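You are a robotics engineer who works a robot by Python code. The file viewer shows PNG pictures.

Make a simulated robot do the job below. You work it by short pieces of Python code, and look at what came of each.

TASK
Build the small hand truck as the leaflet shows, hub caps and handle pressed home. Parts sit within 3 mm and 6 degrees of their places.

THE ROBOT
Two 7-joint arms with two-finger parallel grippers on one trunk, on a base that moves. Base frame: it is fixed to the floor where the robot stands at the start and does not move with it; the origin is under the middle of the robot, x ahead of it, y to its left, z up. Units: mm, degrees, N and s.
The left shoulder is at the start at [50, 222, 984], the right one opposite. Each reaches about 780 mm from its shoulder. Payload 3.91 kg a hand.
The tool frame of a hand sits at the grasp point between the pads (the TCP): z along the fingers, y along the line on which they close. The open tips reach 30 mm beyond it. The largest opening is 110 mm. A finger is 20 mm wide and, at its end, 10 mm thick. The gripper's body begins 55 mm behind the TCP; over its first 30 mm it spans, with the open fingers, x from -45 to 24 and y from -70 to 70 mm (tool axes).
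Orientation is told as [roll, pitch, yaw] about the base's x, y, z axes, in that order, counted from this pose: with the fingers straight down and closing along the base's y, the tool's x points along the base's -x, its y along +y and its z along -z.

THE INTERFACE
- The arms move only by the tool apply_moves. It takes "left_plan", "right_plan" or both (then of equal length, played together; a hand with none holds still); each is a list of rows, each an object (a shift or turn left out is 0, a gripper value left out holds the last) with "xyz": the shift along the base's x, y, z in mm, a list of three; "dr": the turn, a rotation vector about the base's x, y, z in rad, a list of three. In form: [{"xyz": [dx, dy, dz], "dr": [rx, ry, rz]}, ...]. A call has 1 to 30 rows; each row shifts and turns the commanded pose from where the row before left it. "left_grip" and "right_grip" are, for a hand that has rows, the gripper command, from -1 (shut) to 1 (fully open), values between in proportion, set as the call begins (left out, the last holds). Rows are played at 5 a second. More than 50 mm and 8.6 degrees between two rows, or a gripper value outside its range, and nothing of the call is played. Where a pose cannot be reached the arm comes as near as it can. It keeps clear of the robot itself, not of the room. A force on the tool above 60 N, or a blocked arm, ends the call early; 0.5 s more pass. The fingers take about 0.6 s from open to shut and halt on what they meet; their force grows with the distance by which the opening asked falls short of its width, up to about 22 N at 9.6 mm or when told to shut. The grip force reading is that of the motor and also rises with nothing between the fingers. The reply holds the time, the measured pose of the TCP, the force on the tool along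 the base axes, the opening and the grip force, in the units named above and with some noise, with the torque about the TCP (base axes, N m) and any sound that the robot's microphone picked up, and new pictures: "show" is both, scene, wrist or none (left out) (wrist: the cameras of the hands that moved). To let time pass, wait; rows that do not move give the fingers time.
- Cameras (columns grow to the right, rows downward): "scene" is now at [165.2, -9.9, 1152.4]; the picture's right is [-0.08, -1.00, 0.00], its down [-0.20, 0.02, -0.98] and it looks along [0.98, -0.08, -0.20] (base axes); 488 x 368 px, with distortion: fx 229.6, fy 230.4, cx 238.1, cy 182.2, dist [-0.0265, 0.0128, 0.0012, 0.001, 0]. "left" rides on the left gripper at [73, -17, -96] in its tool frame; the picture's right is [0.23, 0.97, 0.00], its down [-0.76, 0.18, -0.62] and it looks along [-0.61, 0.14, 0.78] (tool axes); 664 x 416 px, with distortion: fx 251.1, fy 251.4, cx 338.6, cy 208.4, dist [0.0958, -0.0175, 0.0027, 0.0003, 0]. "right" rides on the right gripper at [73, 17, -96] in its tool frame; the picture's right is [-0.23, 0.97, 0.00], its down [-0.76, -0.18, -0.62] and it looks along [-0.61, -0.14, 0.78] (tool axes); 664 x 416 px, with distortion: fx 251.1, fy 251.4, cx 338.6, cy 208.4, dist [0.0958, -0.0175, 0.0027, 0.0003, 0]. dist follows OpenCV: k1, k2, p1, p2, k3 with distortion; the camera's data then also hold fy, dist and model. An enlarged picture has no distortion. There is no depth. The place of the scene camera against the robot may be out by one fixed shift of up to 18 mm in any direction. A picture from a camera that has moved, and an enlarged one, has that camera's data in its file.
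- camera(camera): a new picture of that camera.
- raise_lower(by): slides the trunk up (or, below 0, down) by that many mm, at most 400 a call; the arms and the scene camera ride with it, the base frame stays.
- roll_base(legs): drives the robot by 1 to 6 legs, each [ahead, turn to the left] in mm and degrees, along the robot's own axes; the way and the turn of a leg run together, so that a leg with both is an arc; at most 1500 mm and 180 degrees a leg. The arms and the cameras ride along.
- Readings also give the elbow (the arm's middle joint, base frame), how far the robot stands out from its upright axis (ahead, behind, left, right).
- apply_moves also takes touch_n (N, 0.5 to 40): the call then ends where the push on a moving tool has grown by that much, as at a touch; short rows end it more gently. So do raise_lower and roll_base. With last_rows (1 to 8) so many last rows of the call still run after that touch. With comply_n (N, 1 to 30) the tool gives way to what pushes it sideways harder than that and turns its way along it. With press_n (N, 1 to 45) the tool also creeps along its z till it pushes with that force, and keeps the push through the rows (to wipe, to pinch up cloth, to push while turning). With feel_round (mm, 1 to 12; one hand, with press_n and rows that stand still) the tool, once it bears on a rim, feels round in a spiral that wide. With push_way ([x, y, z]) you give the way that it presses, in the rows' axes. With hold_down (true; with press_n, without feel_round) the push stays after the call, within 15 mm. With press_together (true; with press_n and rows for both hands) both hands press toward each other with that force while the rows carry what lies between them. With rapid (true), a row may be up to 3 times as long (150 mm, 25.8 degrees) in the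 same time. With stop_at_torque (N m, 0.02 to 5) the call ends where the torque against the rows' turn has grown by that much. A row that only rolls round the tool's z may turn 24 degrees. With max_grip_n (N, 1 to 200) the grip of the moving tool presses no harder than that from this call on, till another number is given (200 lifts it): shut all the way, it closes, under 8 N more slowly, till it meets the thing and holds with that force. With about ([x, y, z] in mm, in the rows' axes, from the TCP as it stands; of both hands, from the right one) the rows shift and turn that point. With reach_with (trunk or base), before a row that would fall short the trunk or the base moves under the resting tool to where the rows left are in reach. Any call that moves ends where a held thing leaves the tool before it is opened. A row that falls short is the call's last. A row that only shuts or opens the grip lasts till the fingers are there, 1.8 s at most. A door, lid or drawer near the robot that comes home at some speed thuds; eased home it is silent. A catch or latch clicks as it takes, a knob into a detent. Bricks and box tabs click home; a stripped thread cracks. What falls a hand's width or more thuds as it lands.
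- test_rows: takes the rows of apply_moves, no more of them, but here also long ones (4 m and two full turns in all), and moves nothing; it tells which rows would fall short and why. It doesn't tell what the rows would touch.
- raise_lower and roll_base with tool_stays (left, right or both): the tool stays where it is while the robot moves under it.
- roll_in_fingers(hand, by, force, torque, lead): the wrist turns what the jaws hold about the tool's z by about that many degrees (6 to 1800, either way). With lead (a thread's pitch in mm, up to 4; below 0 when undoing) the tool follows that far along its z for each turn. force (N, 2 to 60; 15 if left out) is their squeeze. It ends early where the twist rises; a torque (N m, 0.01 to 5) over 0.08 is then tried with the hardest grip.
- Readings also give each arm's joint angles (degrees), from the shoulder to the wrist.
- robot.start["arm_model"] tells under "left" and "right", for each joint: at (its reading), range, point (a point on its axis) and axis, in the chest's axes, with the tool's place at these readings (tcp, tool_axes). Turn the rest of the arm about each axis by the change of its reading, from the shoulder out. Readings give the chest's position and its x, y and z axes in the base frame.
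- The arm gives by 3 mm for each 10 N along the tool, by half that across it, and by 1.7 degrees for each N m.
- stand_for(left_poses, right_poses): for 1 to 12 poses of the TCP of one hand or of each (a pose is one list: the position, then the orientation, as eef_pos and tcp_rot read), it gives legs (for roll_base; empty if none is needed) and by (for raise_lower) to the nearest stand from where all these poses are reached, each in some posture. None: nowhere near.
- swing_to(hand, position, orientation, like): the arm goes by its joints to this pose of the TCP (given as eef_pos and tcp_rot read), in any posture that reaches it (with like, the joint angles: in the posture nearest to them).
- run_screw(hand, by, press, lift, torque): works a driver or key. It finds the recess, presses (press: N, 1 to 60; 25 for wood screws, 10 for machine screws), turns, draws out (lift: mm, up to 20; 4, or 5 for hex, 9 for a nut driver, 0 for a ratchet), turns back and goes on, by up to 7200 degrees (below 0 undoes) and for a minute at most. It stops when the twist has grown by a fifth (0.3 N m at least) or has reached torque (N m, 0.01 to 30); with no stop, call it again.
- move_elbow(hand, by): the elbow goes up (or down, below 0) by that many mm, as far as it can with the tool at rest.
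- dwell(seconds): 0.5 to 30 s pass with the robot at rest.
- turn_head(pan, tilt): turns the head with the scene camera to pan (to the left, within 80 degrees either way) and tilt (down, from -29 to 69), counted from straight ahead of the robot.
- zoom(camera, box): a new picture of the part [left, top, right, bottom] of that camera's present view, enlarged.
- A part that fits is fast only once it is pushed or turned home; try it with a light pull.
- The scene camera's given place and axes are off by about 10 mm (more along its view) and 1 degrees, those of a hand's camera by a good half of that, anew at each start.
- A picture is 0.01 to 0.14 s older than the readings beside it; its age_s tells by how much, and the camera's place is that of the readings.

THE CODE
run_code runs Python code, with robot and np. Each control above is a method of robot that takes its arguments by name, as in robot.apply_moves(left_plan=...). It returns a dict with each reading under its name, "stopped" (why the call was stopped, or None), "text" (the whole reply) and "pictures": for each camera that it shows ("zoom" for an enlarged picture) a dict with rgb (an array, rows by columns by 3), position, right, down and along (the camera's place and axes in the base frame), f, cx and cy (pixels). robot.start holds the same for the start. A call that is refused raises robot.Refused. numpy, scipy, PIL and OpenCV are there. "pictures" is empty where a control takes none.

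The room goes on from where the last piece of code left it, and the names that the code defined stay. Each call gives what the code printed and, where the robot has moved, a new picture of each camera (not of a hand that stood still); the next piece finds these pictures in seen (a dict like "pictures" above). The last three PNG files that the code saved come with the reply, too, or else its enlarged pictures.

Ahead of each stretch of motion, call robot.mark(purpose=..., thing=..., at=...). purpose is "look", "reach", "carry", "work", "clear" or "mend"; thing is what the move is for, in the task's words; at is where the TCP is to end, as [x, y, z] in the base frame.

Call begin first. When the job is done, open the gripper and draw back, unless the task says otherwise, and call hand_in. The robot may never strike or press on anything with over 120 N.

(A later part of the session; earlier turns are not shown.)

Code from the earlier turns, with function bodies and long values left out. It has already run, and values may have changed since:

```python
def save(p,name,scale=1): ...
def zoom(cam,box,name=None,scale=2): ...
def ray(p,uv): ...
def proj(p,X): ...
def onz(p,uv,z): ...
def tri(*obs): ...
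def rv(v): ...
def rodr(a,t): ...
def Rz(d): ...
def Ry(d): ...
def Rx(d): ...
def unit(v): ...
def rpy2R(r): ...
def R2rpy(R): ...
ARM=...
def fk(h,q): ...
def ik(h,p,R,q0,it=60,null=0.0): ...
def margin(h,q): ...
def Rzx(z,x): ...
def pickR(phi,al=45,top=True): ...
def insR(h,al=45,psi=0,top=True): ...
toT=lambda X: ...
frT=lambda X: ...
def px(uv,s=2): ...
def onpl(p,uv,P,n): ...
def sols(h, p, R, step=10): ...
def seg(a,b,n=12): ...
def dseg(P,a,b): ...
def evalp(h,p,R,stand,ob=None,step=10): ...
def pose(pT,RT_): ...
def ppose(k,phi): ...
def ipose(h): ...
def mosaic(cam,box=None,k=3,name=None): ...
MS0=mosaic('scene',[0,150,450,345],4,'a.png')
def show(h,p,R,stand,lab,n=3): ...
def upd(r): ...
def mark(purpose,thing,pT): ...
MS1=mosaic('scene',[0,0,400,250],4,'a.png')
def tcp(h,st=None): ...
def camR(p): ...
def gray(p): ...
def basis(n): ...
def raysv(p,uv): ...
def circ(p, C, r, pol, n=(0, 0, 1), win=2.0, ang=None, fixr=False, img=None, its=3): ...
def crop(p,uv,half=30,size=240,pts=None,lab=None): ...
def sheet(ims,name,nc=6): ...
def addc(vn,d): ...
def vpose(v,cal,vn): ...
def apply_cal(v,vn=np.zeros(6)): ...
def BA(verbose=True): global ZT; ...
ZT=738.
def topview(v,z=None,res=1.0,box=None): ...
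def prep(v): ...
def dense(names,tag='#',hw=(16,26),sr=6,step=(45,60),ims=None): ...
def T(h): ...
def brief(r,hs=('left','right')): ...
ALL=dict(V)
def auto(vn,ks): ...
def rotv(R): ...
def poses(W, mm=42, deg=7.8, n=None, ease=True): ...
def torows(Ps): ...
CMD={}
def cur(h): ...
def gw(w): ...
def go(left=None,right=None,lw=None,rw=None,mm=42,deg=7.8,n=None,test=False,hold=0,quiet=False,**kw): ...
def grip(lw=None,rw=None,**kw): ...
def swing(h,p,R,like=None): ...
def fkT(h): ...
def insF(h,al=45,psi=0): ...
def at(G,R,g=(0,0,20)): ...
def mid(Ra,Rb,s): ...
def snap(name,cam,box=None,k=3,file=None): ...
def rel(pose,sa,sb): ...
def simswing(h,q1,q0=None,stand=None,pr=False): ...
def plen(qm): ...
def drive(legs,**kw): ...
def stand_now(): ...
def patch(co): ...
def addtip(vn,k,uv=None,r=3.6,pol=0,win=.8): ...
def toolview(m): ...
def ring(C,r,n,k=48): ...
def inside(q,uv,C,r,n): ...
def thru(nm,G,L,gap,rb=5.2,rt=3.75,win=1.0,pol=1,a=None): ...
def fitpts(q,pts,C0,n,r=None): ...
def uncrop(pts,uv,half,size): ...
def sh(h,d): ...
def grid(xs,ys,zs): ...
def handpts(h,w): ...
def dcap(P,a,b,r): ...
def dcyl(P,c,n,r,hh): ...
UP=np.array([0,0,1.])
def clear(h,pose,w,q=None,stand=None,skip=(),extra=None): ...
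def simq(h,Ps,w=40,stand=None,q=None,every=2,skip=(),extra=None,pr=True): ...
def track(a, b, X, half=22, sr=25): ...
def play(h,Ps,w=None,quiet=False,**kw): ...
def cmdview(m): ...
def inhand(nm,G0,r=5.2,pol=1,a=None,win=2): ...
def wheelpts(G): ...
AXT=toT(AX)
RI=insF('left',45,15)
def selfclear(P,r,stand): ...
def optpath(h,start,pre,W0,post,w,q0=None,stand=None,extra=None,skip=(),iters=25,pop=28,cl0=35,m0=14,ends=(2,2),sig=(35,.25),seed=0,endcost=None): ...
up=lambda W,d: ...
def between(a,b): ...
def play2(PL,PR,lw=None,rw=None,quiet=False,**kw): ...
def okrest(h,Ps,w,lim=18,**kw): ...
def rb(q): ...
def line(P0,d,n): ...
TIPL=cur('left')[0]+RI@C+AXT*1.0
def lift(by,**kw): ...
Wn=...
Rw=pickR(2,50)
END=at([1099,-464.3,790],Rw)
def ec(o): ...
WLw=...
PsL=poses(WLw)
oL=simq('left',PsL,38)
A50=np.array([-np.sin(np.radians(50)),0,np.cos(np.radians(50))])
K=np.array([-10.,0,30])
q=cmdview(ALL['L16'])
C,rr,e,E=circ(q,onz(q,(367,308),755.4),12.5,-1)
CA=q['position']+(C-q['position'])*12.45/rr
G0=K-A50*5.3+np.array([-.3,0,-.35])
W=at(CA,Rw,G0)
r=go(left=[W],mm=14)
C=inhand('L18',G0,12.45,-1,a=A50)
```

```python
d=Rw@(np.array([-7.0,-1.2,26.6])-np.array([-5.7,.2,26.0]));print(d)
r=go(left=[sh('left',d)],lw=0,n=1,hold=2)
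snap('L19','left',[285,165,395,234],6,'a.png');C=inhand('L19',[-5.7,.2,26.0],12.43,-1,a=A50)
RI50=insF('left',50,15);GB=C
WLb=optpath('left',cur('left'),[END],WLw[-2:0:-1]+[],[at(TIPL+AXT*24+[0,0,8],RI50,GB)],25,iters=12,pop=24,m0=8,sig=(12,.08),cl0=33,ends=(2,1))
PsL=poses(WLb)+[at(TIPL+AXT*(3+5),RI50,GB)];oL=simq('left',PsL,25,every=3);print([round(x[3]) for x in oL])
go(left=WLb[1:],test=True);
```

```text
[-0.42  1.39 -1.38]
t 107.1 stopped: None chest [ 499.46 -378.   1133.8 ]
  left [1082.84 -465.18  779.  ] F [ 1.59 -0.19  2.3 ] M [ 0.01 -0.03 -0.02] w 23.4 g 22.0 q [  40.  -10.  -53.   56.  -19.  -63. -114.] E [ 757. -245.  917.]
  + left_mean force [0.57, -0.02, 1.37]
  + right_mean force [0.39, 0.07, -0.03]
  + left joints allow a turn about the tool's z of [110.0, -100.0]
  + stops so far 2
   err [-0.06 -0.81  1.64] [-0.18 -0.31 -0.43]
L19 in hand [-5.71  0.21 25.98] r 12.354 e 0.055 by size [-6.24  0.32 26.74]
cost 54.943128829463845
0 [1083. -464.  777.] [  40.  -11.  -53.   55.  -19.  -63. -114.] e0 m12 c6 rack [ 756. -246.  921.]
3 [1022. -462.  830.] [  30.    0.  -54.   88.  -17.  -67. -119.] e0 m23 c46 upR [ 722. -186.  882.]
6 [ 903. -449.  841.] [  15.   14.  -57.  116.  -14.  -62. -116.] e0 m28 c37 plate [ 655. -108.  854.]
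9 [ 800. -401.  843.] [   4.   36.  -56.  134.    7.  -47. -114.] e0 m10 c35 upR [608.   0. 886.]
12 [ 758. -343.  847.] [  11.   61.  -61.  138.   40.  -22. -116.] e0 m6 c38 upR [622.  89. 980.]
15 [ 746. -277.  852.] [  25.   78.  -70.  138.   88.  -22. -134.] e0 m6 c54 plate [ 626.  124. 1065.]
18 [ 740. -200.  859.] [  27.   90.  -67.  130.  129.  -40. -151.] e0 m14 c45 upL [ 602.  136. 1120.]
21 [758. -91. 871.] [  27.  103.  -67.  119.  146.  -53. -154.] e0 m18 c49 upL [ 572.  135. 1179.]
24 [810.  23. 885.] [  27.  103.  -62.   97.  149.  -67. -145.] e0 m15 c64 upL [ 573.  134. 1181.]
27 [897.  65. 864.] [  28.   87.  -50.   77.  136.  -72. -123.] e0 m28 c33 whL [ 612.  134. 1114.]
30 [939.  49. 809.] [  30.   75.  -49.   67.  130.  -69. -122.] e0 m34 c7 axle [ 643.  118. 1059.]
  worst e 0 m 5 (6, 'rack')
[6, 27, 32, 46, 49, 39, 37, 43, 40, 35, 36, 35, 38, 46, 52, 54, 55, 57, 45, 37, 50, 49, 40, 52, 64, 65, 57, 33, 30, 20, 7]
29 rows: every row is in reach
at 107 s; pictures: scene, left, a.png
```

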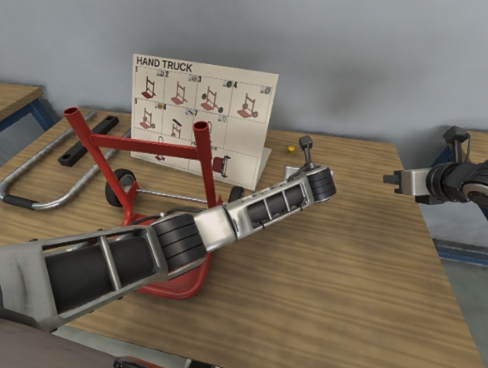

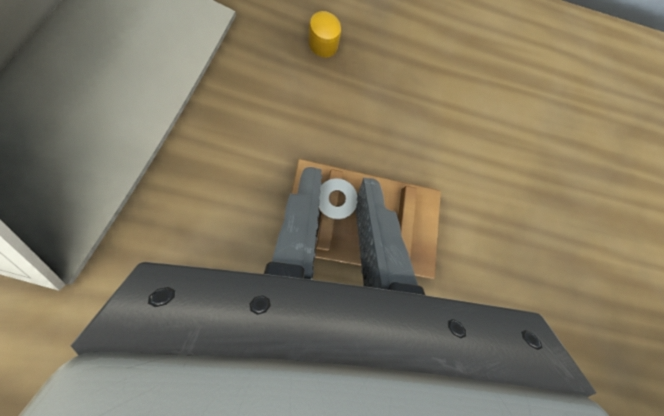

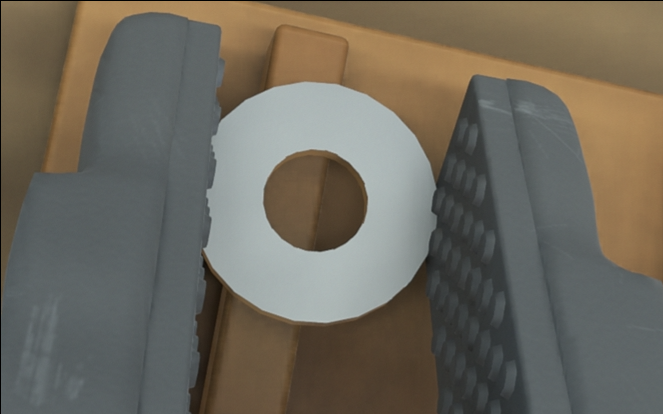

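```python
mark('carry','second washer',PsL[-1][0])
r=play('left',PsL[:3])
snap('L20','left',[285,165,395,234],6,'a.png');C=inhand('L20',GB,12.43,-1,a=A50)
if r['left_grip_width']>22.8 and np.linalg.norm(C-GB)<.6 and okrest('left',PsL[2:-3],25,lim=22):
    r=play('left',PsL[2:])
    snap('L21','left',[285,165,395,234],6,'b.png');C=inhand('L21',GB,12.43,0,a=A50)
    q=toolview(ALL['L21']);uv=proj(q,GB)
    im=crop(q,uv,70,700);sheet([np.clip((im.astype(float)-40)*3,0,255).astype(np.uint8)],'c.png')
```

```text
t 108.0 stopped: None chest [ 499.76 -378.03 1133.8 ]
  left [1062.03 -464.01  819.3 ] F [0.42 0.15 0.2 ] M [-0.02 -0.01  0.04] w 23.4 g 22.3 q [  36.   -4.  -52.   74.  -16.  -67. -119.] E [ 747. -212.  902.]
  + left joints allow a turn about the tool's z of [120.0, -50.0]
  + stops so far 2
   err [-0.31 -0.07 -0.39] [ 0.   -0.33 -0.22]
L20 in hand [-5.7   0.18 26.  ] r 12.343 e 0.058 by size [-6.31  0.32 26.86]
rest: clearance 31 err 0.3
t 113.9 stopped: None chest [ 499.58 -378.62 1133.  ]
  left [939.32  49.93 806.8 ] F [ 0.48 -0.16  0.2 ] M [-0.01 -0.01  0.02] w 23.4 g 22.0 q [  31.   75.  -51.   67.  131.  -68. -123.] E [ 643.  117. 1062.]
  + left joints allow a turn about the tool's z of [50.0, -300.0]
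  + stops so far 2
   err [ 0.32  0.63 -2.34] [ 0.06 -0.11  0.13]
L21 in hand [-5.82  0.22 25.86] r 12.516 e 0.115 by size [-5.23  0.09 25.02]
at 114 s; pictures: scene, left, a.png, b.png, c.png
```

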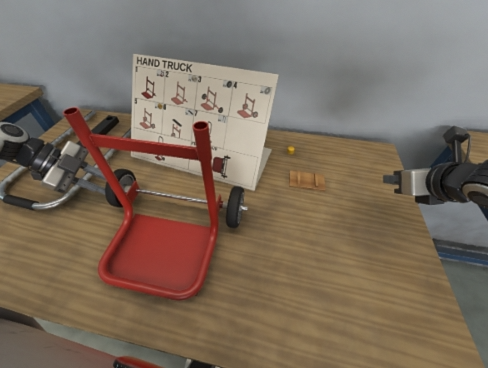

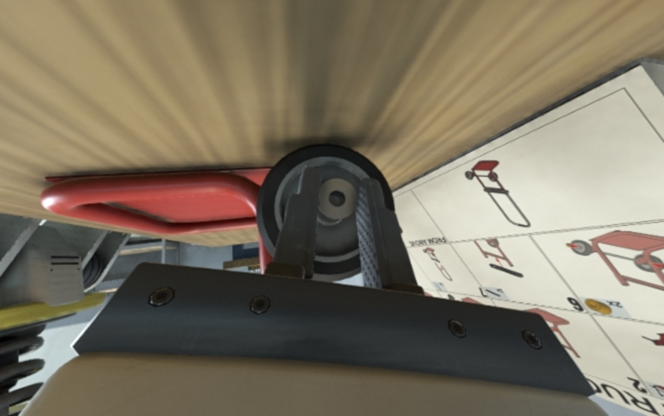

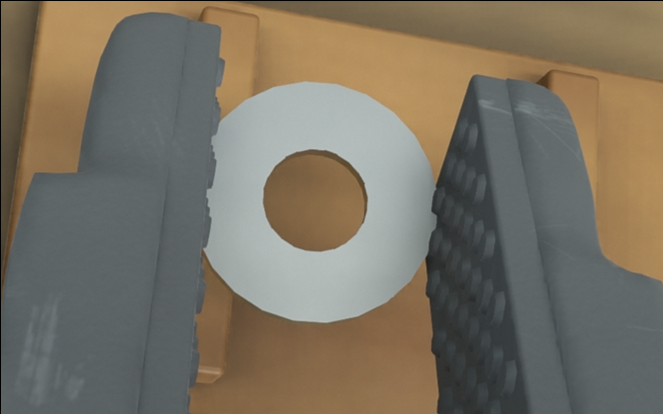

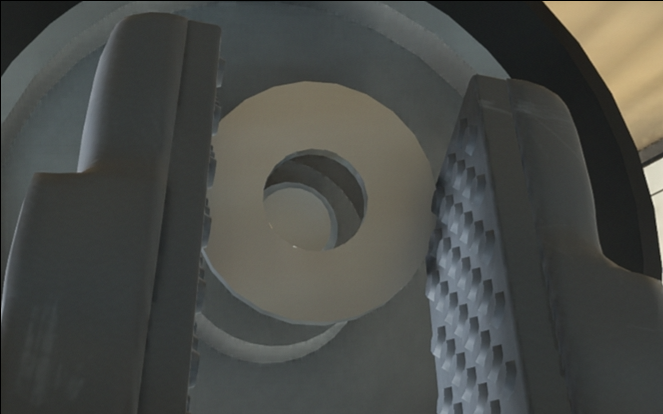

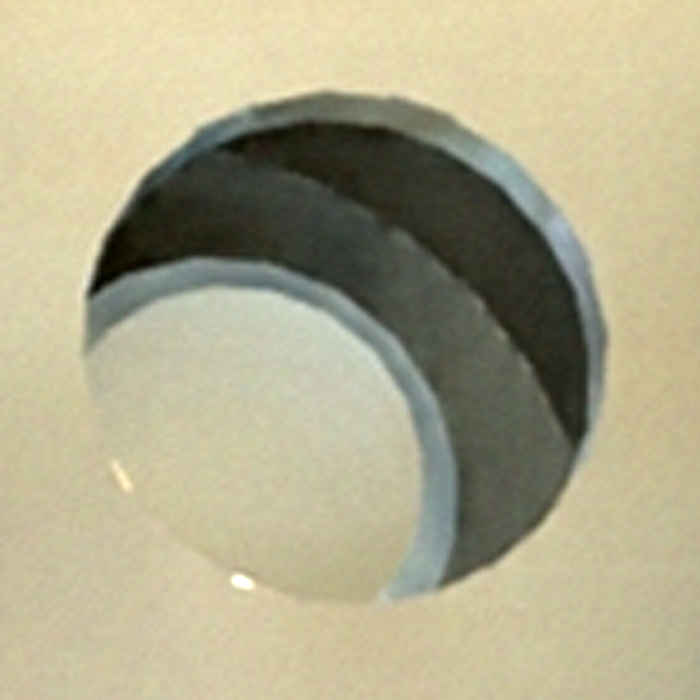

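```python
GB=np.array([-6.2,.3,26.7])
Cb,rr,e=fitpts(q,uncrop([(84,340),(105,235),(200,130),(330,91),(460,120),(565,215),(607,345),(560,505),(440,588),(375,603),(235,582),(112,470)],uv,70,700),GB,A50);print(Cb,rr,e)
q2=toolview(snap('L22','left',[250,135,410,280],4))
Cw,rw,e,E=circ(q2,GB+A50*23,36.6,-1,n=A50,win=3);Cw=q2['position']+(Cw-q2['position'])*36.6/rw;dist=(Cw-Cb)@A50;print('wheel face',dist,RI50@(Cw-Cb-A50*dist),rw,e)
for g in (5,dist-15.2-3):
    C0=Cb+A50*(3+g+1);C,rr,e=fitpts(q,uncrop([(92,293),(135,270),(205,257),(285,266),(350,298),(415,365),(455,470),(452,550)],uv,70,700),C0,A50,5);d=RI50@(C-C0);print(g,d,rr,e)
sheet([crop(q2,proj(q2,Cw),280,600,pts=E)],'a.png')
```

```text
[-6.18  0.22 26.73] 5.332096367184801 0.044588639658125796
wheel face 21.96824286250421 [-1.56  0.04  0.8 ] 36.82565558792412 0.011287967139175237
5 [-1.22  0.03  0.76] 5 0.01830584788025469
3.7682428625042093 [-1.47  0.04  1.06] 5 0.018519518239318966
at 114 s; pictures: a.png
```

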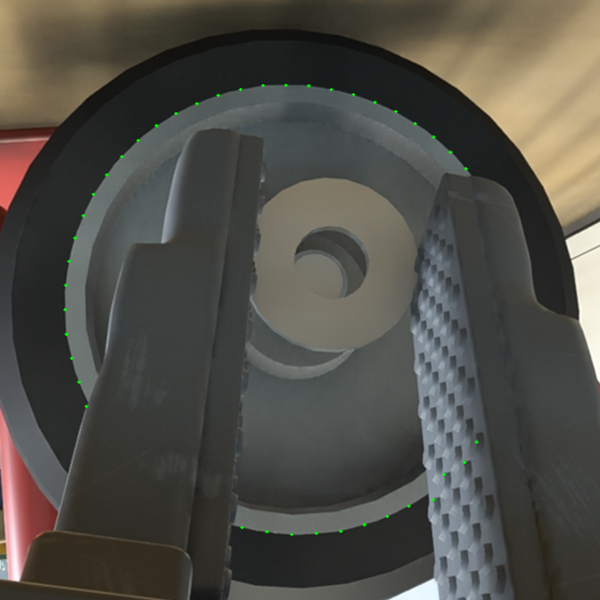

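```python
mark('carry','second washer',cur('left')[0]-AXT*18)
r=go(left=[sh('left',-AXT*2.2+[-1.45,0,1.05])],n=1,quiet=True)
q=toolview(snap('L23','left',[285,165,395,234],6));C0=Cb+A50*(3+1.7+1)
ang=[t for t in range(0,360,4) if inside(q,proj(q,ring(C0,5,A50,360)[t]),Cb,4.7,A50)]
C,rr,e,E=circ(q,C0,5,-1,n=A50,win=.9,ang=ang,fixr=True);d=RI50@(C-C0);print(d,e)
sheet([np.clip((crop(q,uv,70,700,pts=E).astype(float)-40)*3,0,255).astype(np.uint8)],'a.png')
if np.linalg.norm(d)<.7 and e<.1:
    L_in=sh('left',d-AXT*1)
    r=play('left',[cur('left'),L_in]+line(L_in,-AXT*15,6),touch_n=3.5);print((L_in[0]-T('left')[0])@AXT)
    q2=toolview(snap('L24','left',[250,135,410,280],4,'b.png'))
    Cw,rw,e,E=circ(q2,GB+A50*6,36.6,-1,n=A50,win=3);Cw=q2['position']+(Cw-q2['position'])*36.6/rw;print('wheel face',(Cw-Cb)@A50,e)
```

```text
[ 0.11 -0.    0.55] 0.012331449377334991
t 115.7 stopped: stopped in row 4 (left hand): the force on the tool changed by as much as was asked; the commanded pose now lies on the row's line, as far along as the tool got chest [ 499.6  -378.52 1133.  ]
  left [936.71  44.91 810.4 ] F [0.46 0.45 0.1 ] M [ 0.04  0.01 -0.03] w 23.4 g 22.3 q [  30.   76.  -51.   70.  131.  -67. -122.] E [ 640.  117. 1064.]
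  + left joints allow a turn about the tool's z of [50.0, -300.0]
  + stops so far 2
  + stopped in row 4 (left hand) the force on the tool changed by as much as was asked; the commanded pose now lies on the row's line, as far along as the tool got
   err [-0.48 13.8  -0.34] [ 0.37 -0.11 -0.03]
1.2189404906913073
wheel face 16.857420764174062 0.007873950747736558
at 116 s; pictures: scene, left, a.png, b.png
```

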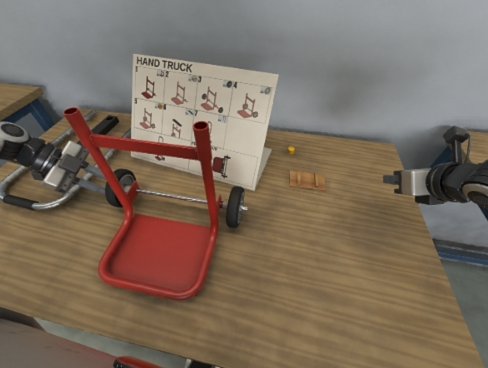

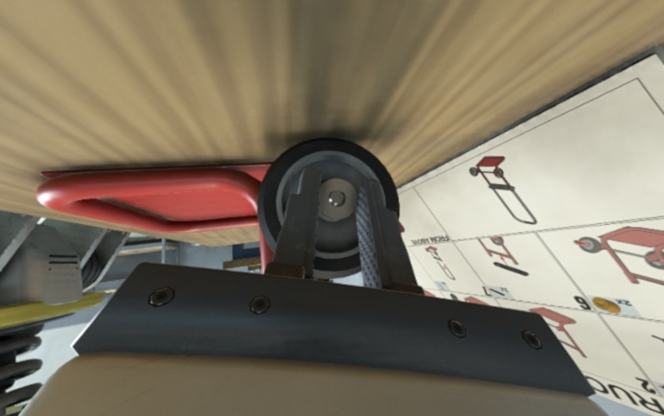

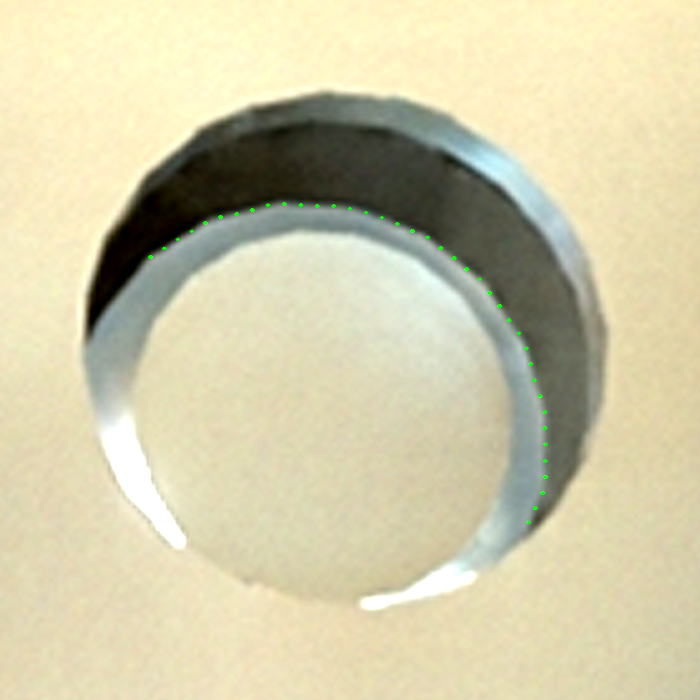

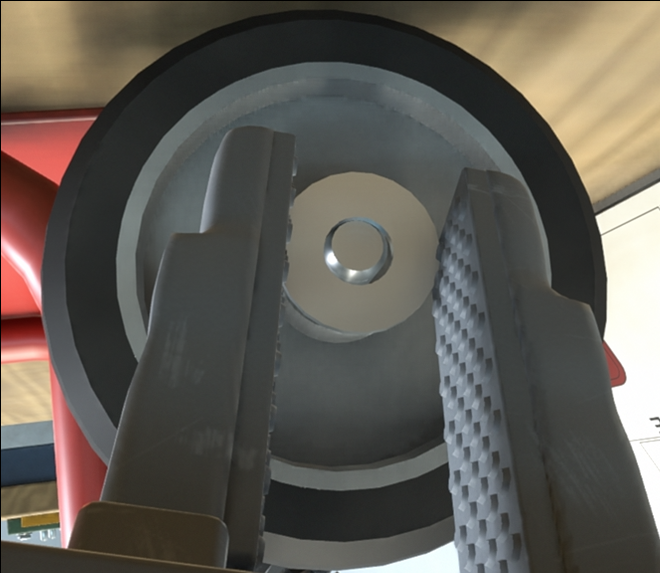

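```python
q=toolview(snap('L25','left',[285,165,395,234],6,'b.png'))
print('wheel offset',RI50@(Cw-Cb-A50*((Cw-Cb)@A50)))
C=inhand('L25',GB,12.43,-1,a=A50);C=inhand('L23',GB,12.43,-1,a=A50)
C0=Cb+A50*1.7
C,rr,e,E=circ(q,C0,4,-1,n=A50,win=1.5,img=rb(q));d=RI50@(C-C0);print(d,rr,e)
sheet([np.clip((crop(q,uv,70,700,pts=np.vstack([E,proj(q,ring(Cb,5.33,A50,24))])).astype(float)-40)*2.2,0,255).astype(np.uint8)],'a.png')
print(fkT('left')[0],T('left')[0],L_in[0],[ALL[n]['fk']['left'][0]-ALL[n]['cmd']['left'][0] for n in ('L21','L23')])
```

```text
wheel offset [ 0.01 -0.   -1.28]
L25 in hand [-6.23  0.28 26.66] r 12.473 e 0.072 by size [-5.93  0.21 26.24]
L23 in hand [-6.3   0.26 26.58] r 12.560 e 0.116 by size [-5.41  0.06 25.31]
[ 0.27 -0.01 -1.25] 3.97672098959057 0.04112515750114776
[936.59  45.15 809.48] [936.71  44.91 810.4 ] [937.58  46.1  810.74] [array([-0.38,  0.45, -2.21]), array([-1.14,  0.33, -2.4 ])]
at 116 s; pictures: b.png, a.png
```

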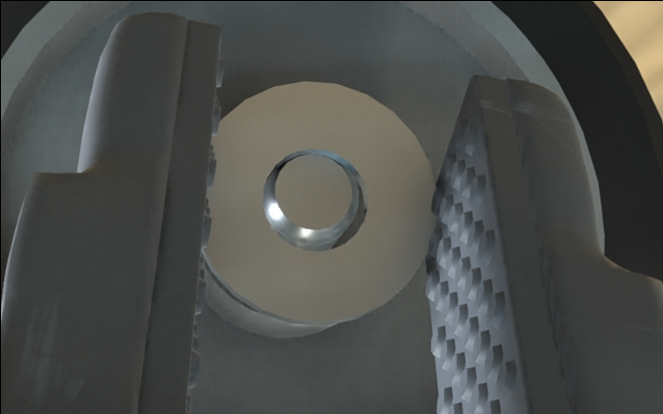

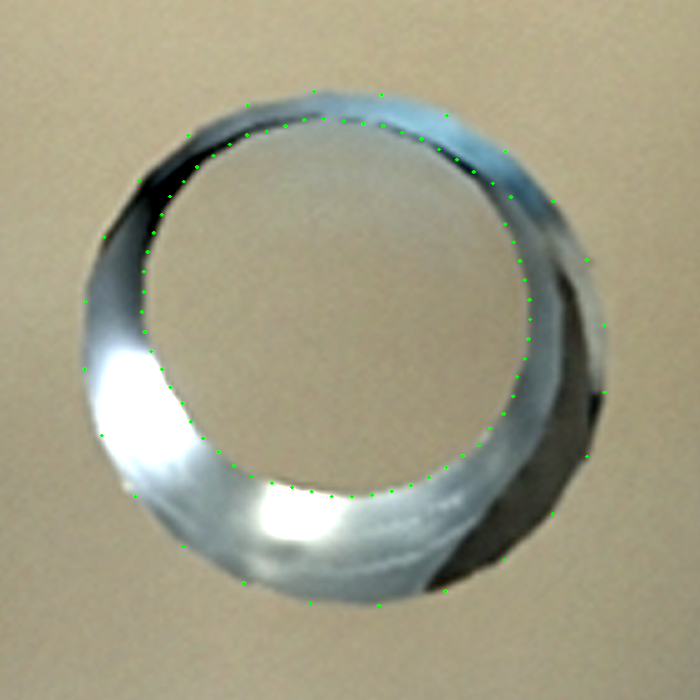

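```python
CMD['left']=(L_in[0]-AXT*1.3,L_in[1])
mark('mend','second washer',cur('left')[0]-AXT*14)
r=go(left=[sh('left',[.25,0,-1.5])],n=1)
q=toolview(snap('L26','left',[285,165,395,234],6))
C0=Cb+A50*2.8
C,rr,e,E=circ(q,C0,4,-1,n=A50,win=1.2,img=rb(q));d=RI50@(C-C0);print(d,rr,e,fkT('left')[0])
sheet([np.clip((crop(q,uv,70,700,pts=np.vstack([E,proj(q,ring(Cb,5.33,A50,24))])).astype(float)-40)*2.2,0,255).astype(np.uint8)],'a.png')
```

```text
t 116.2 stopped: None chest [ 499.58 -378.62 1133.  ]
  left [937.29  45.54 808.4 ] F [-0.19 -0.78 -0.2 ] M [-0.02 -0.01 -0.01] w 23.4 g 22.3 q [  30.   76.  -51.   69.  131.  -67. -122.] E [ 640.  122. 1064.]
  + left joints allow a turn about the tool's z of [50.0, -300.0]
  + stops so far 2
   err [-0.51  0.74 -0.84] [ 0.37 -0.11 -0.13]
[ 0.32 -0.01 -0.94] 4.006778547237252 0.00190452172353206 [936.29  45.56 808.28]
at 116 s; pictures: scene, a.png
```

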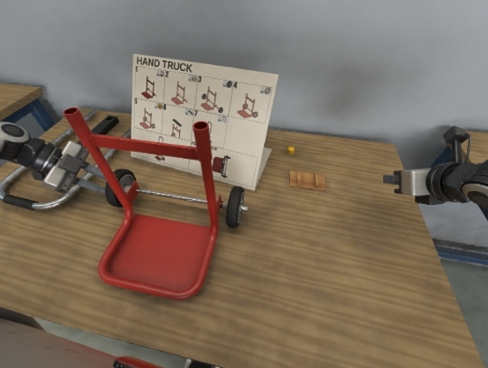

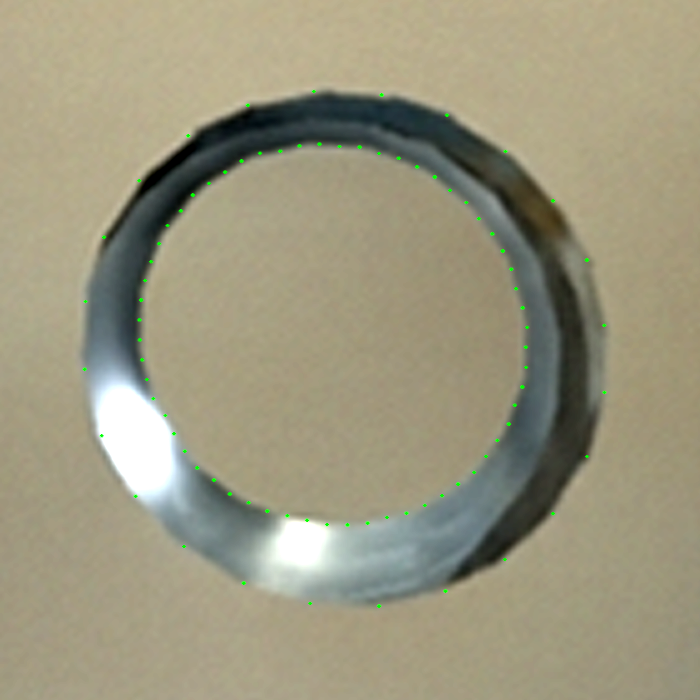

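```python
mark('carry','second washer',cur('left')[0]-AXT*14)
L_in=sh('left',-AXT*.7+[.1,0,-.7])
r=play('left',[cur('left'),L_in]+line(L_in,-AXT*12.8,6),touch_n=4);print((L_in[0]-T('left')[0])@AXT)
q2=toolview(snap('L27','left',[250,135,410,280],4,'b.png'))
Cw,rw,e,E=circ(q2,GB+A50*6,36.6,-1,n=A50,win=3);Cw=q2['position']+(Cw-q2['position'])*36.6/rw;print('wheel face',(Cw-Cb)@A50,e,RI50@(Cw-Cb-A50*((Cw-Cb)@A50)))
```

```text
t 118.3 stopped: stopped in row 7 (left hand): the force on the tool changed by as much as was asked; the commanded pose now lies on the row's line, as far along as the tool got chest [ 499.6  -378.52 1133.  ]
  left [937.65  35.13 807.9 ] F [ 0.04  1.2  -0.2 ] M [0.01 0.03 0.  ] w 23.4 g 22.4 q [  30.   76.  -51.   72.  130.  -65. -120.] E [ 643.  119. 1064.]
  + left joints allow a turn about the tool's z of [50.0, -300.0]
  + stops so far 2
  + stopped in row 7 (left hand) the force on the tool changed by as much as was asked; the commanded pose now lies on the row's line, as far along as the tool got
   err [ 0.11  3.82 -0.64] [ 0.37 -0.11 -0.13]
8.981037758808826
wheel face 6.337748198475287 0.007129548819804654 [-0.4   0.01  0.14]
at 118 s; pictures: scene, left, b.png
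```

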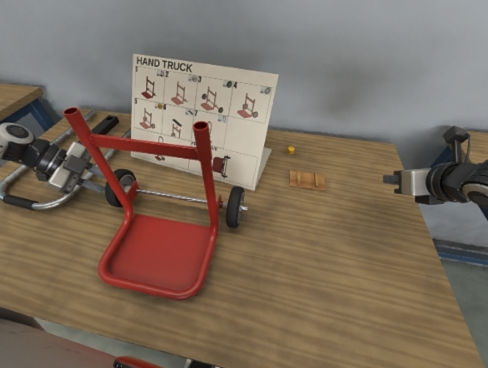

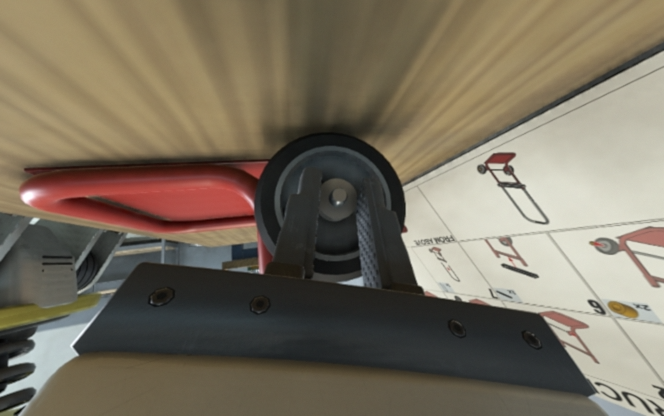

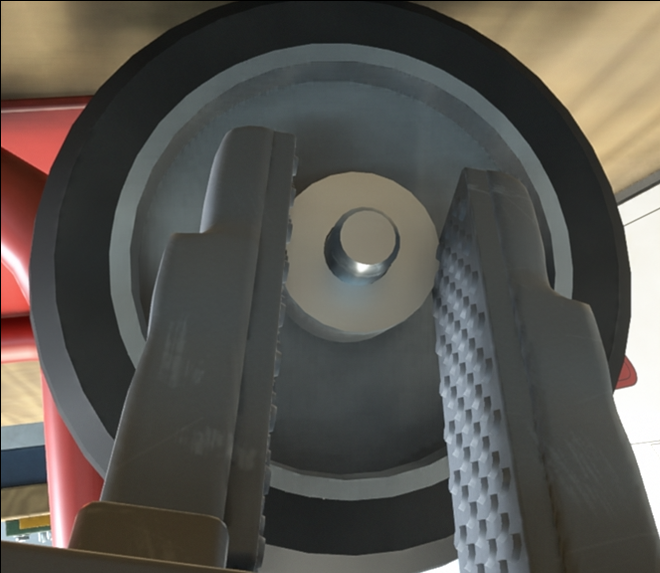

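```python
CMD['left']=(L_in[0]-AXT*9.6,L_in[1])
r=go(left=[sh('left',-AXT*1.6)],n=1)
mark('clear','second washer',cur('left')[0]+AXT*30)
r=grip(lw=38)
q2=toolview(snap('L28','left',[250,135,410,280],4,'b.png'))
Cw,rw,e,E=circ(q2,GB+A50*5,36.6,-1,n=A50,win=3);Cw=q2['position']+(Cw-q2['position'])*36.6/rw;print('wheel face',(Cw-Cb)@A50,e,RI50@(Cw-Cb-A50*((Cw-Cb)@A50)))
m=ALL['R15']
Cb_,rb_,e=fitpts(m,[(388,205),(392,228),(385,255),(365,279),(335,291),(310,288),(293,278)],onz(m,(335,228),ZT),UP);print('cap2 foot',toT(Cb_),rb_,e)
for z in (752,754,756,758):
    Ct,rt,e=fitpts(m,[(227,180),(240,145),(265,120),(295,111),(325,123),(343,160),(333,200),(305,225),(272,232),(240,217)],onz(m,(285,172),z),UP);print(z,toT(Ct),rt,e)
z=zoom('scene',[282,141,302,157]);sheet([crop(z,(244,186),180,500),crop(MS0,(1106,262),16,500),crop(MS1,(25,632),35,500)],'a.png')
```

```text
t 118.9 stopped: None chest [ 499.52 -378.31 1133.  ]
  left [937.64  35.03 807.9 ] F [0.03 3.62 0.3 ] M [ 0.08  0.   -0.03] w 23.4 g 21.8 q [  29.   76.  -51.   72.  130.  -65. -120.] E [ 643.  119. 1064.]
  + left joints allow a turn about the tool's z of [50.0, -300.0]
  + stops so far 2
   err [ 0.06  2.12 -0.64] [ 0.37 -0.11 -0.03]
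t 119.5 stopped: None chest [ 499.62 -378.32 1133.  ]
  left [937.5   34.64 808.2 ] F [0.01 3.42 0.4 ] M [ 0.05 -0.03  0.03] w 38.5 g 0.0 q [  29.   76.  -51.   72.  130.  -65. -120.] E [ 643.  119. 1064.]
  + left_mean force [-0.5, 3.55, 0.09]
  + right_mean force [-0.27, 0.32, 0.04]
  + left joints allow a turn about the tool's z of [50.0, -300.0]
  + stops so far 2
wheel face 6.3380861057241455 0.005892898840507144 [-1.16  0.03 -0.04]
cap2 foot [1219.14 -438.76  737.65] 10.678634276152554 0.05745835572224069
752 [1220.31 -438.19  752.  ] 10.496216657166254 0.10359914422867433
754 [1218.47 -439.25  754.  ] 10.378204760517125 0.10243434812862126
756 [1216.62 -440.3   756.  ] 10.260192864058368 0.10126955405095366
758 [1214.78 -441.36  758.  ] 10.14218096762009 0.10010476018087396
at 120 s; pictures: scene, left, b.png, a.png
```

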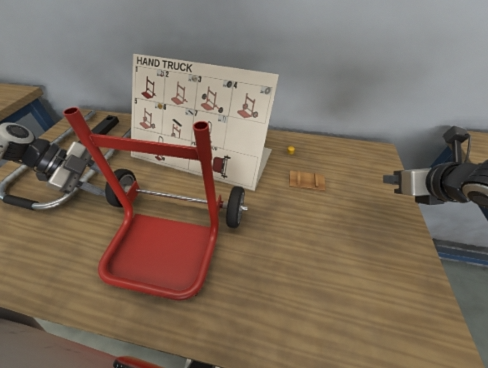

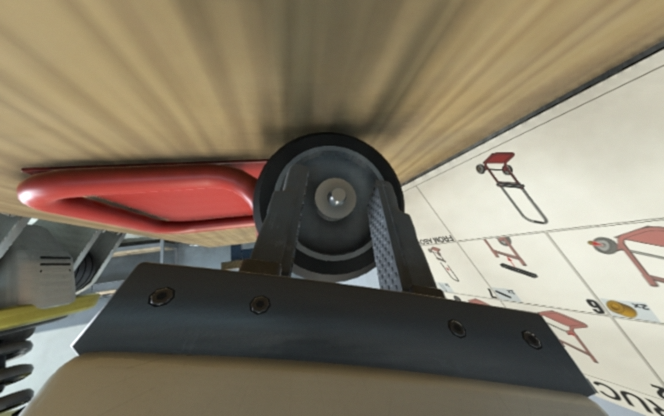

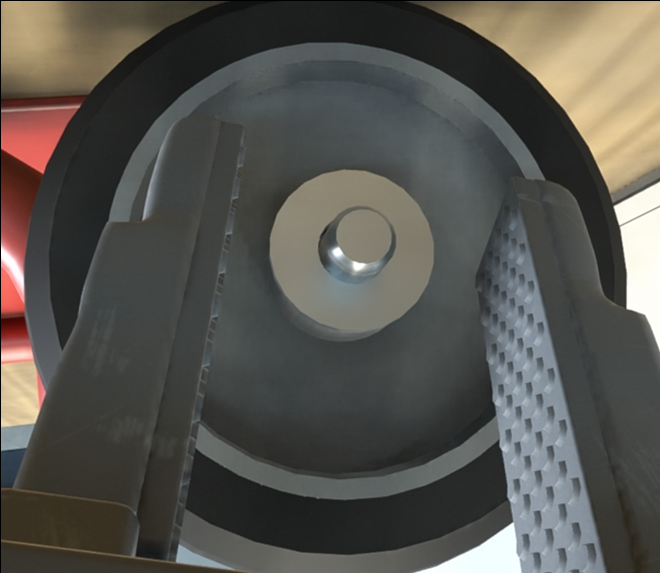

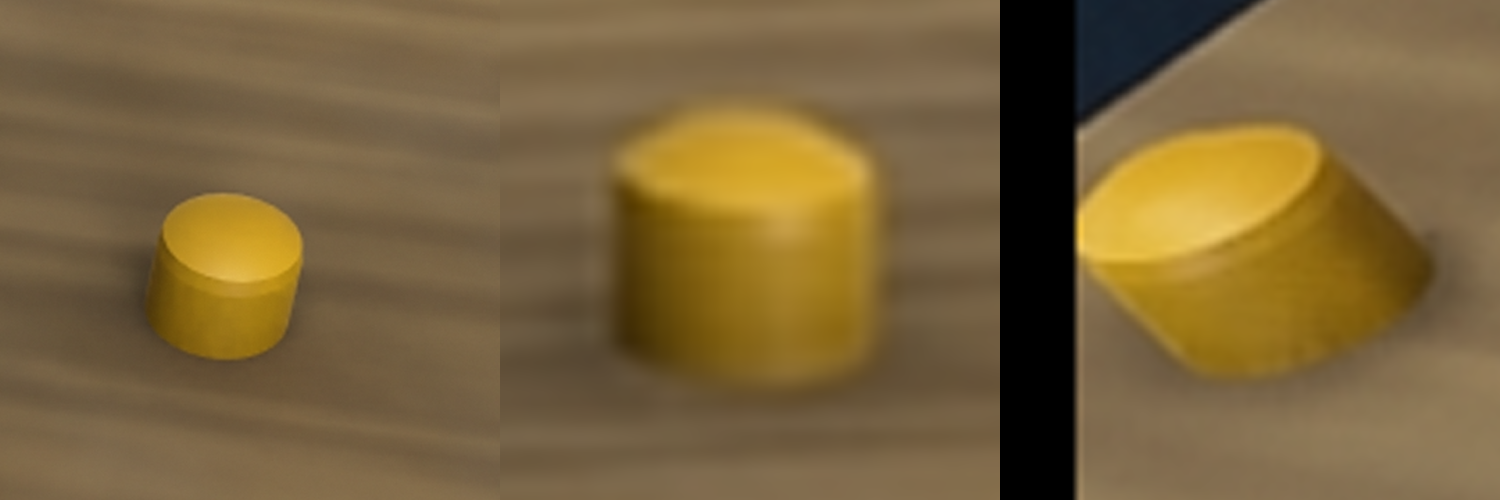

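```python
P0=cur('left')
mark('work','second washer',P0[0])
r=play('left',[P0]+line(P0,AXT*10+[-.8,0,0],1),quiet=True)
r=grip(lw=15.5)
if r['left_grip_width']<17.5:
    P1=cur('left');r=play('left',[P1]+line(P1,-AXT*6.5,3))
q2=toolview(snap('L29','left',[250,135,410,280],4,'b.png'))
Cw,rw,e,E=circ(q2,GB+A50*9,36.6,-1,n=A50,win=3);Cw=q2['position']+(Cw-q2['position'])*36.6/rw;print('wheel face',(Cw-Cb)@A50,e,RI50@(Cw-Cb-A50*((Cw-Cb)@A50)))
s=stand_now()
for st in [(s[0],s[1],s[2],1040),(s[0],s[1],s[2],1000),(s[0],s[1],3,1060),(s[0],s[1],8,1080)]:
    print(st)
    for al in (45,50):
        for phi in (8,15):
            r_=[x for x in evalp('right',*at([1219,-438.8,754],pickR(phi,al)),st) if x[4][5]<0];print('  cap2',al,phi,r_[0][4].round() if r_ else None)
    r_=[x for x in evalp('left',*at([751,423,754],pickR(75)),st) if x[4][5]<0];print('  cap1',r_[0][4].round() if r_ else None)
    r_=[x for x in evalp('left',*at(TIPL+AXT*25,RI),st) if x[4][5]<0];print('  ins',r_[0][4].round() if r_ else None)
```

```text
t 120.7 stopped: None chest [ 499.58 -378.62 1133.  ]
  left [937.43  41.7  809.8 ] F [-0.17  0.22  0.  ] M [-0.01  0.03  0.01] w 15.6 g 0.1 q [  29.   76.  -50.   70.  131.  -67. -122.] E [ 640.  119. 1062.]
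  + left_mean force [0.03, 0.08, 0.2]
  + right_mean force [-0.08, 0.0, 0.29]
  + left joints allow a turn about the tool's z of [50.0, -300.0]
  + stops so far 2
t 121.6 stopped: None chest [ 499.62 -378.32 1133.  ]
  left [937.31  37.28 808.3 ] F [-0.18  2.74  0.5 ] M [0.01 0.01 0.02] w 15.6 g 0.2 q [  29.   76.  -50.   71.  130.  -66. -121.] E [ 638.  121. 1065.]
  + left joints allow a turn about the tool's z of [50.0, -300.0]
  + stops so far 2
   err [ 0.43  0.88 -0.24] [ 0.35 -0.18  0.03]
wheel face 9.199961256236872 0.002818240337411737 [-0.46  0.01 -0.36]
(499.6201873658183, -378.3182897727053, -4.123289594320395, 1040)
  cap2 45 8 [  77.   -3.  -95.   32.   58.  -38. -140.]
  cap2 45 15 [  82.   -2. -113.   33.   84.  -29. -150.]
  cap2 50 8 [  72.    0.  -86.   39.   40.  -37. -133.]
  cap2 50 15 [  75.    3.  -95.   39.   55.  -30. -142.]
  cap1 [ 35. 106. -87.  77.  49. -27. -81.]
  ins [  28.   79.  -35.   69.  131.  -81. -116.]
(499.6201873658183, -378.3182897727053, -4.123289594320395, 1000)
  cap2 45 8 [  81.    0.  -93.   39.   58.  -43. -139.]
  cap2 45 15 [  87.    1. -112.   39.   82.  -32. -147.]
  cap2 50 8 [  79.    3.  -94.   45.   48.  -40. -129.]
  cap2 50 15 [  79.    6.  -93.   46.   56.  -35. -141.]
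  cap1 [ 48. 111. -89.  80.  56. -33. -94.]
  ins [  37.   83.  -41.   72.  133.  -83. -112.]
(499.6201873658183, -378.3182897727053, 3, 1060)
  cap2 45 8 [  66.   11.  -74.   48.   36.  -46. -136.]
  cap2 45 15 [  78.   13. -103.   48.   60.  -32. -135.]
  cap2 50 8 [  60.   11.  -64.   52.   23.  -45. -135.]
  cap2 50 15 [  73.   16.  -93.   52.   43.  -33. -129.]
  cap1 [ 19.  96. -63.  74.  47. -33. -86.]
  ins [  57.   68.  -66.   62.  131.  -81. -118.]
(499.6201873658183, -378.3182897727053, 8, 1080)
  cap2 45 8 [  58.   17.  -61.   54.   26.  -49. -137.]
  cap2 45 15 [  76.   22. -102.   55.   52.  -33. -127.]
  cap2 50 8 [  56.   18.  -61.   58.   19.  -46. -132.]
  cap2 50 15 [  65.   24.  -81.   58.   33.  -36. -130.]
  cap1 [ -10.   67.    7.   69.   30.  -51. -117.]
  ins [  64.   58.  -74.   53.  131.  -81. -121.]
at 122 s; pictures: scene, left, b.png
```

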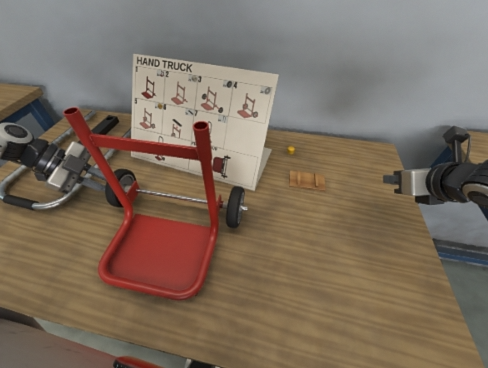

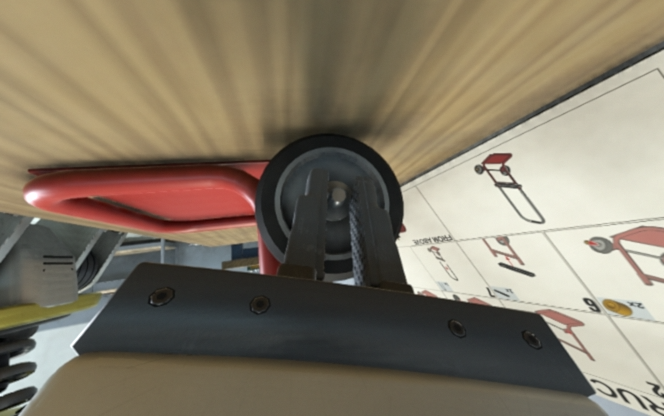

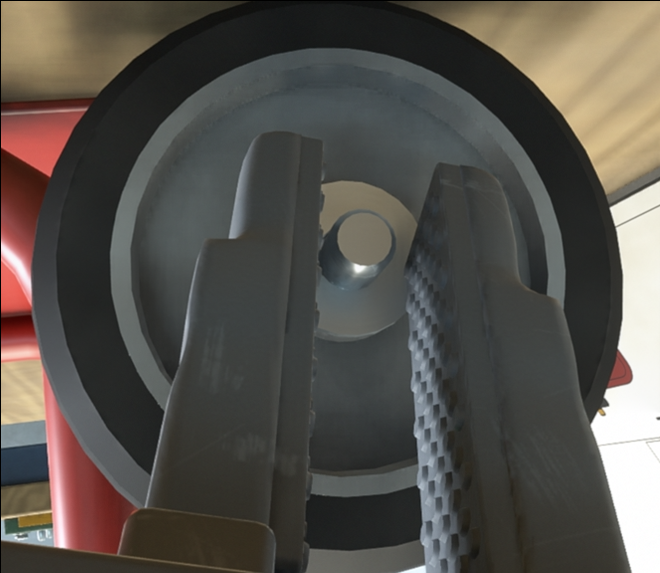

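```python
print('left bench corner',toT(tri((MS0,(278,238)),(MS1,(330,214)))[0]))
TIPL=cur('left')[0]+RI50@Cw+AXT*(15.2+.5);print(TIPL)
Rl=pickR(80);Rc=pickR(10);DZ=118;p0=cur('left')[0]
WL=[(p0+AXT*35+[0,0,15],RI50),at([840,260,890],mid(RI50,Rl,.55)),at([751,423,792+DZ],Rl)]
WR=[at([1219,-438.8,792+DZ],Rc)]
Ps=go(left=WL,right=WR,test=True);oL=simq('left',Ps['left'],38,every=4);oR=simq('right',Ps['right'],38,every=4)
if min(x[2] for x in oL+oR)>8 and min(x[3] for x in oL[2:]+oR)>20:
    mark('reach','hub caps',up(WR[-1],-DZ)[0])
    r=go(left=WL,right=WR,lw=38,rw=38)
    z0=stand_now()[3];r=lift(-DZ)
    snap('L30','left',[240,130,440,255],4,'a.png');snap('R22','right',[240,110,440,235],4,'b.png')
```

```text
left bench corner [1354.51  570.37  818.15]
[940.5   20.89 792.29]
13 rows: every row is in reach
0 [937.  36. 809.] [  29.   76.  -50.   71.  130.  -66. -121.] e0 m34 c3 whL [ 640.  120. 1062.]
4 [910. 154. 867.] [  34.   88.  -50.   71.  118.  -71. -119.] e0 m44 c73 hgrip [ 612.  134. 1119.]
8 [828. 273. 912.] [  29.  109.  -58.   83.  104.  -54. -116.] e0 m38 c126 hgrip [ 557.  128. 1208.]
12 [758. 394. 924.] [ 20. 115. -69.  82.  71. -32. -92.] e0 m32 c157 table [ 556.  119. 1236.]
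13 [749. 409. 924.] [ 20. 114. -72.  81.  63. -30. -85.] e0 m33 c158 table [ 557.  121. 1233.]
  worst e 0 m 32 (3, 'whL')
0 [1027. -669.  854.] [  66.   60.  -86.  101.   46.  -36. -140.] e0 m32 c88 table [ 668. -861. 1066.]
4 [1079. -603.  875.] [  70.   45.  -85.   92.   45.  -45. -135.] e0 m37 c105 rack [ 729. -815. 1057.]
8 [1138. -527.  898.] [  74.   27.  -84.   76.   47.  -49. -135.] e0 m37 c107 leaf [ 788. -741. 1060.]
12 [1198. -451.  921.] [  79.    5.  -83.   47.   52.  -48. -142.] e0 m28 c20 leaf [ 825. -633. 1076.]
13 [1205. -441.  924.] [  79.    2.  -82.   42.   53.  -47. -145.] e0 m25 c9 leaf [ 827. -614. 1079.]
  worst e 0 m 25 (9, 'leaf')
at 122 s; pictures: scene
```

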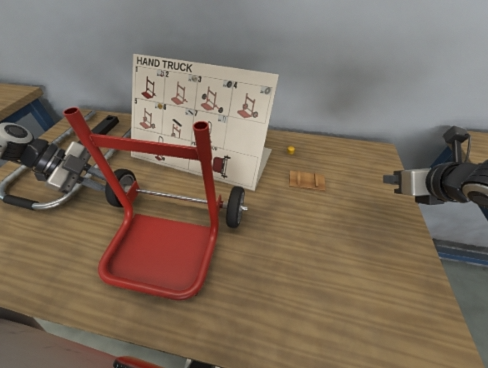

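```python
Rc=pickR(22);DZ=128
SL=(s[0],s[1],s[2],s[3]-DZ)
WL=[(p0+AXT*35+[0,0,15],RI50),at([840,260,890],mid(RI50,Rl,.55)),at([751,423,792+DZ],Rl)]
WR=[at([1219,-452,792+DZ],Rc)]
Ps=go(left=WL,right=WR,test=True);oR=simq('right',Ps['right'],38,every=99)
print([round(clear('right',up(WR[-1],-z),38)[0]) for z in range(0,DZ,16)])
o=simq('right',poses([up(WR[-1],-DZ),at([1219,-438.8,775],Rc),at([1219,-438.8,754],Rc)]),38,SL,oR[-1][0],skip=['table'])
```

```text
13 rows: every row is in reach
0 [1027. -669.  854.] [  66.   60.  -86.  101.   46.  -36. -140.] e0 m32 c88 table [ 668. -861. 1066.]
13 [1206. -457.  934.] [  80.    7.  -83.   43.   69.  -43. -166.] e0 m6 c35 leaf [ 826. -641. 1086.]
  worst e 0 m 6 (35, 'leaf')
[35, 35, 35, 35, 35, 35, 35, 35]
0 [1206. -457.  806.] [  80.    7.  -83.   43.   69.  -43. -166.] e0 m6 c34 leaf [ 826. -641.  958.]
2 [1206. -444.  779.] [  78.    4.  -83.   39.   68.  -40. -166.] e0 m6 c21 leaf [ 825. -624.  946.]
3 [1206. -444.  768.] [  77.    3.  -83.   37.   68.  -39. -167.] e0 m5 c21 leaf [ 824. -621.  941.]
  worst e 0 m 5 (21, 'leaf')
at 122 s; pictures: scene
```

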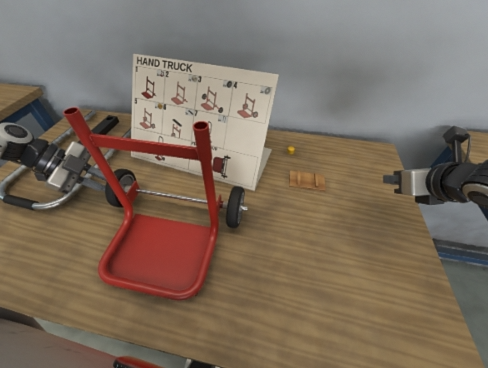

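```python
Rc=pickR(17);WR=[at([1219,-452,792+DZ],Rc)]
mark('reach','hub caps',up(WR[-1],-DZ)[0])
r=go(left=WL,right=WR,lw=38,rw=38)
if not r['stopped']:
    z0=stand_now()[3];r=lift(-DZ)
    if r['stopped']:
        for h in ARM: CMD[h]=((T(h)[0]+fkT(h)[0])/2,mid(CMD[h][1],T(h)[1],.5))
    snap('L30','left',[240,130,440,255],4,'a.png');snap('R22','right',[240,110,440,235],4,'b.png')
```

```text
t 124.6 stopped: None chest [ 499.47 -378.7  1133.4 ]
  left [747.66 409.66 934.3 ] F [0.01 0.1  0.1 ] M [-0.06  0.01 -0.02] w 37.2 g 0.1 q [ 21. 115. -72.  81.  64. -31. -87.] E [ 553.  118. 1238.]
  right [1205.4  -455.03  933.9 ] F [ 0.35 -0.44  0.3 ] M [ 0.03 -0.01 -0.03] w 37.8 g 0.0 q [  80.    6.  -82.   44.   62.  -45. -157.] E [ 822. -638. 1086.]
  + left joints allow a turn about the tool's z of [280.0, -280.0]
  + right joints allow a turn about the tool's z of [360.0, -20.0]
  + stops so far 2
   err [-0.88  0.58  0.16] [ 0.25 -0.33 -0.48]
   err [-0.07  1.11 -0.24] [-0.05 -0.33  0.26]
t 126.8 stopped: None chest [ 500.1  -377.67 1006.3 ]
  left [748.06 410.41 805.8 ] F [-0.57 -0.54  0.3 ] M [-0.04 -0.03  0.02] w 37.2 g 0.1 q [ 21. 115. -72.  81.  64. -30. -87.] E [ 551.  118. 1112.]
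  right [1205.59 -456.86  806.4 ] F [-0.26 -0.47 -0.5 ] M [ 0.01 -0.01  0.03] w 37.8 g 0.1 q [  80.    6.  -82.   44.   62.  -45. -157.] E [ 826. -637.  957.]
  + stops so far 2
right err [ 0.11 -0.73  0.26] -127.10000000000014
left err [-0.49  1.34 -0.34] -127.10000000000014
at 127 s; pictures: scene, right, left, a.png, b.png
```

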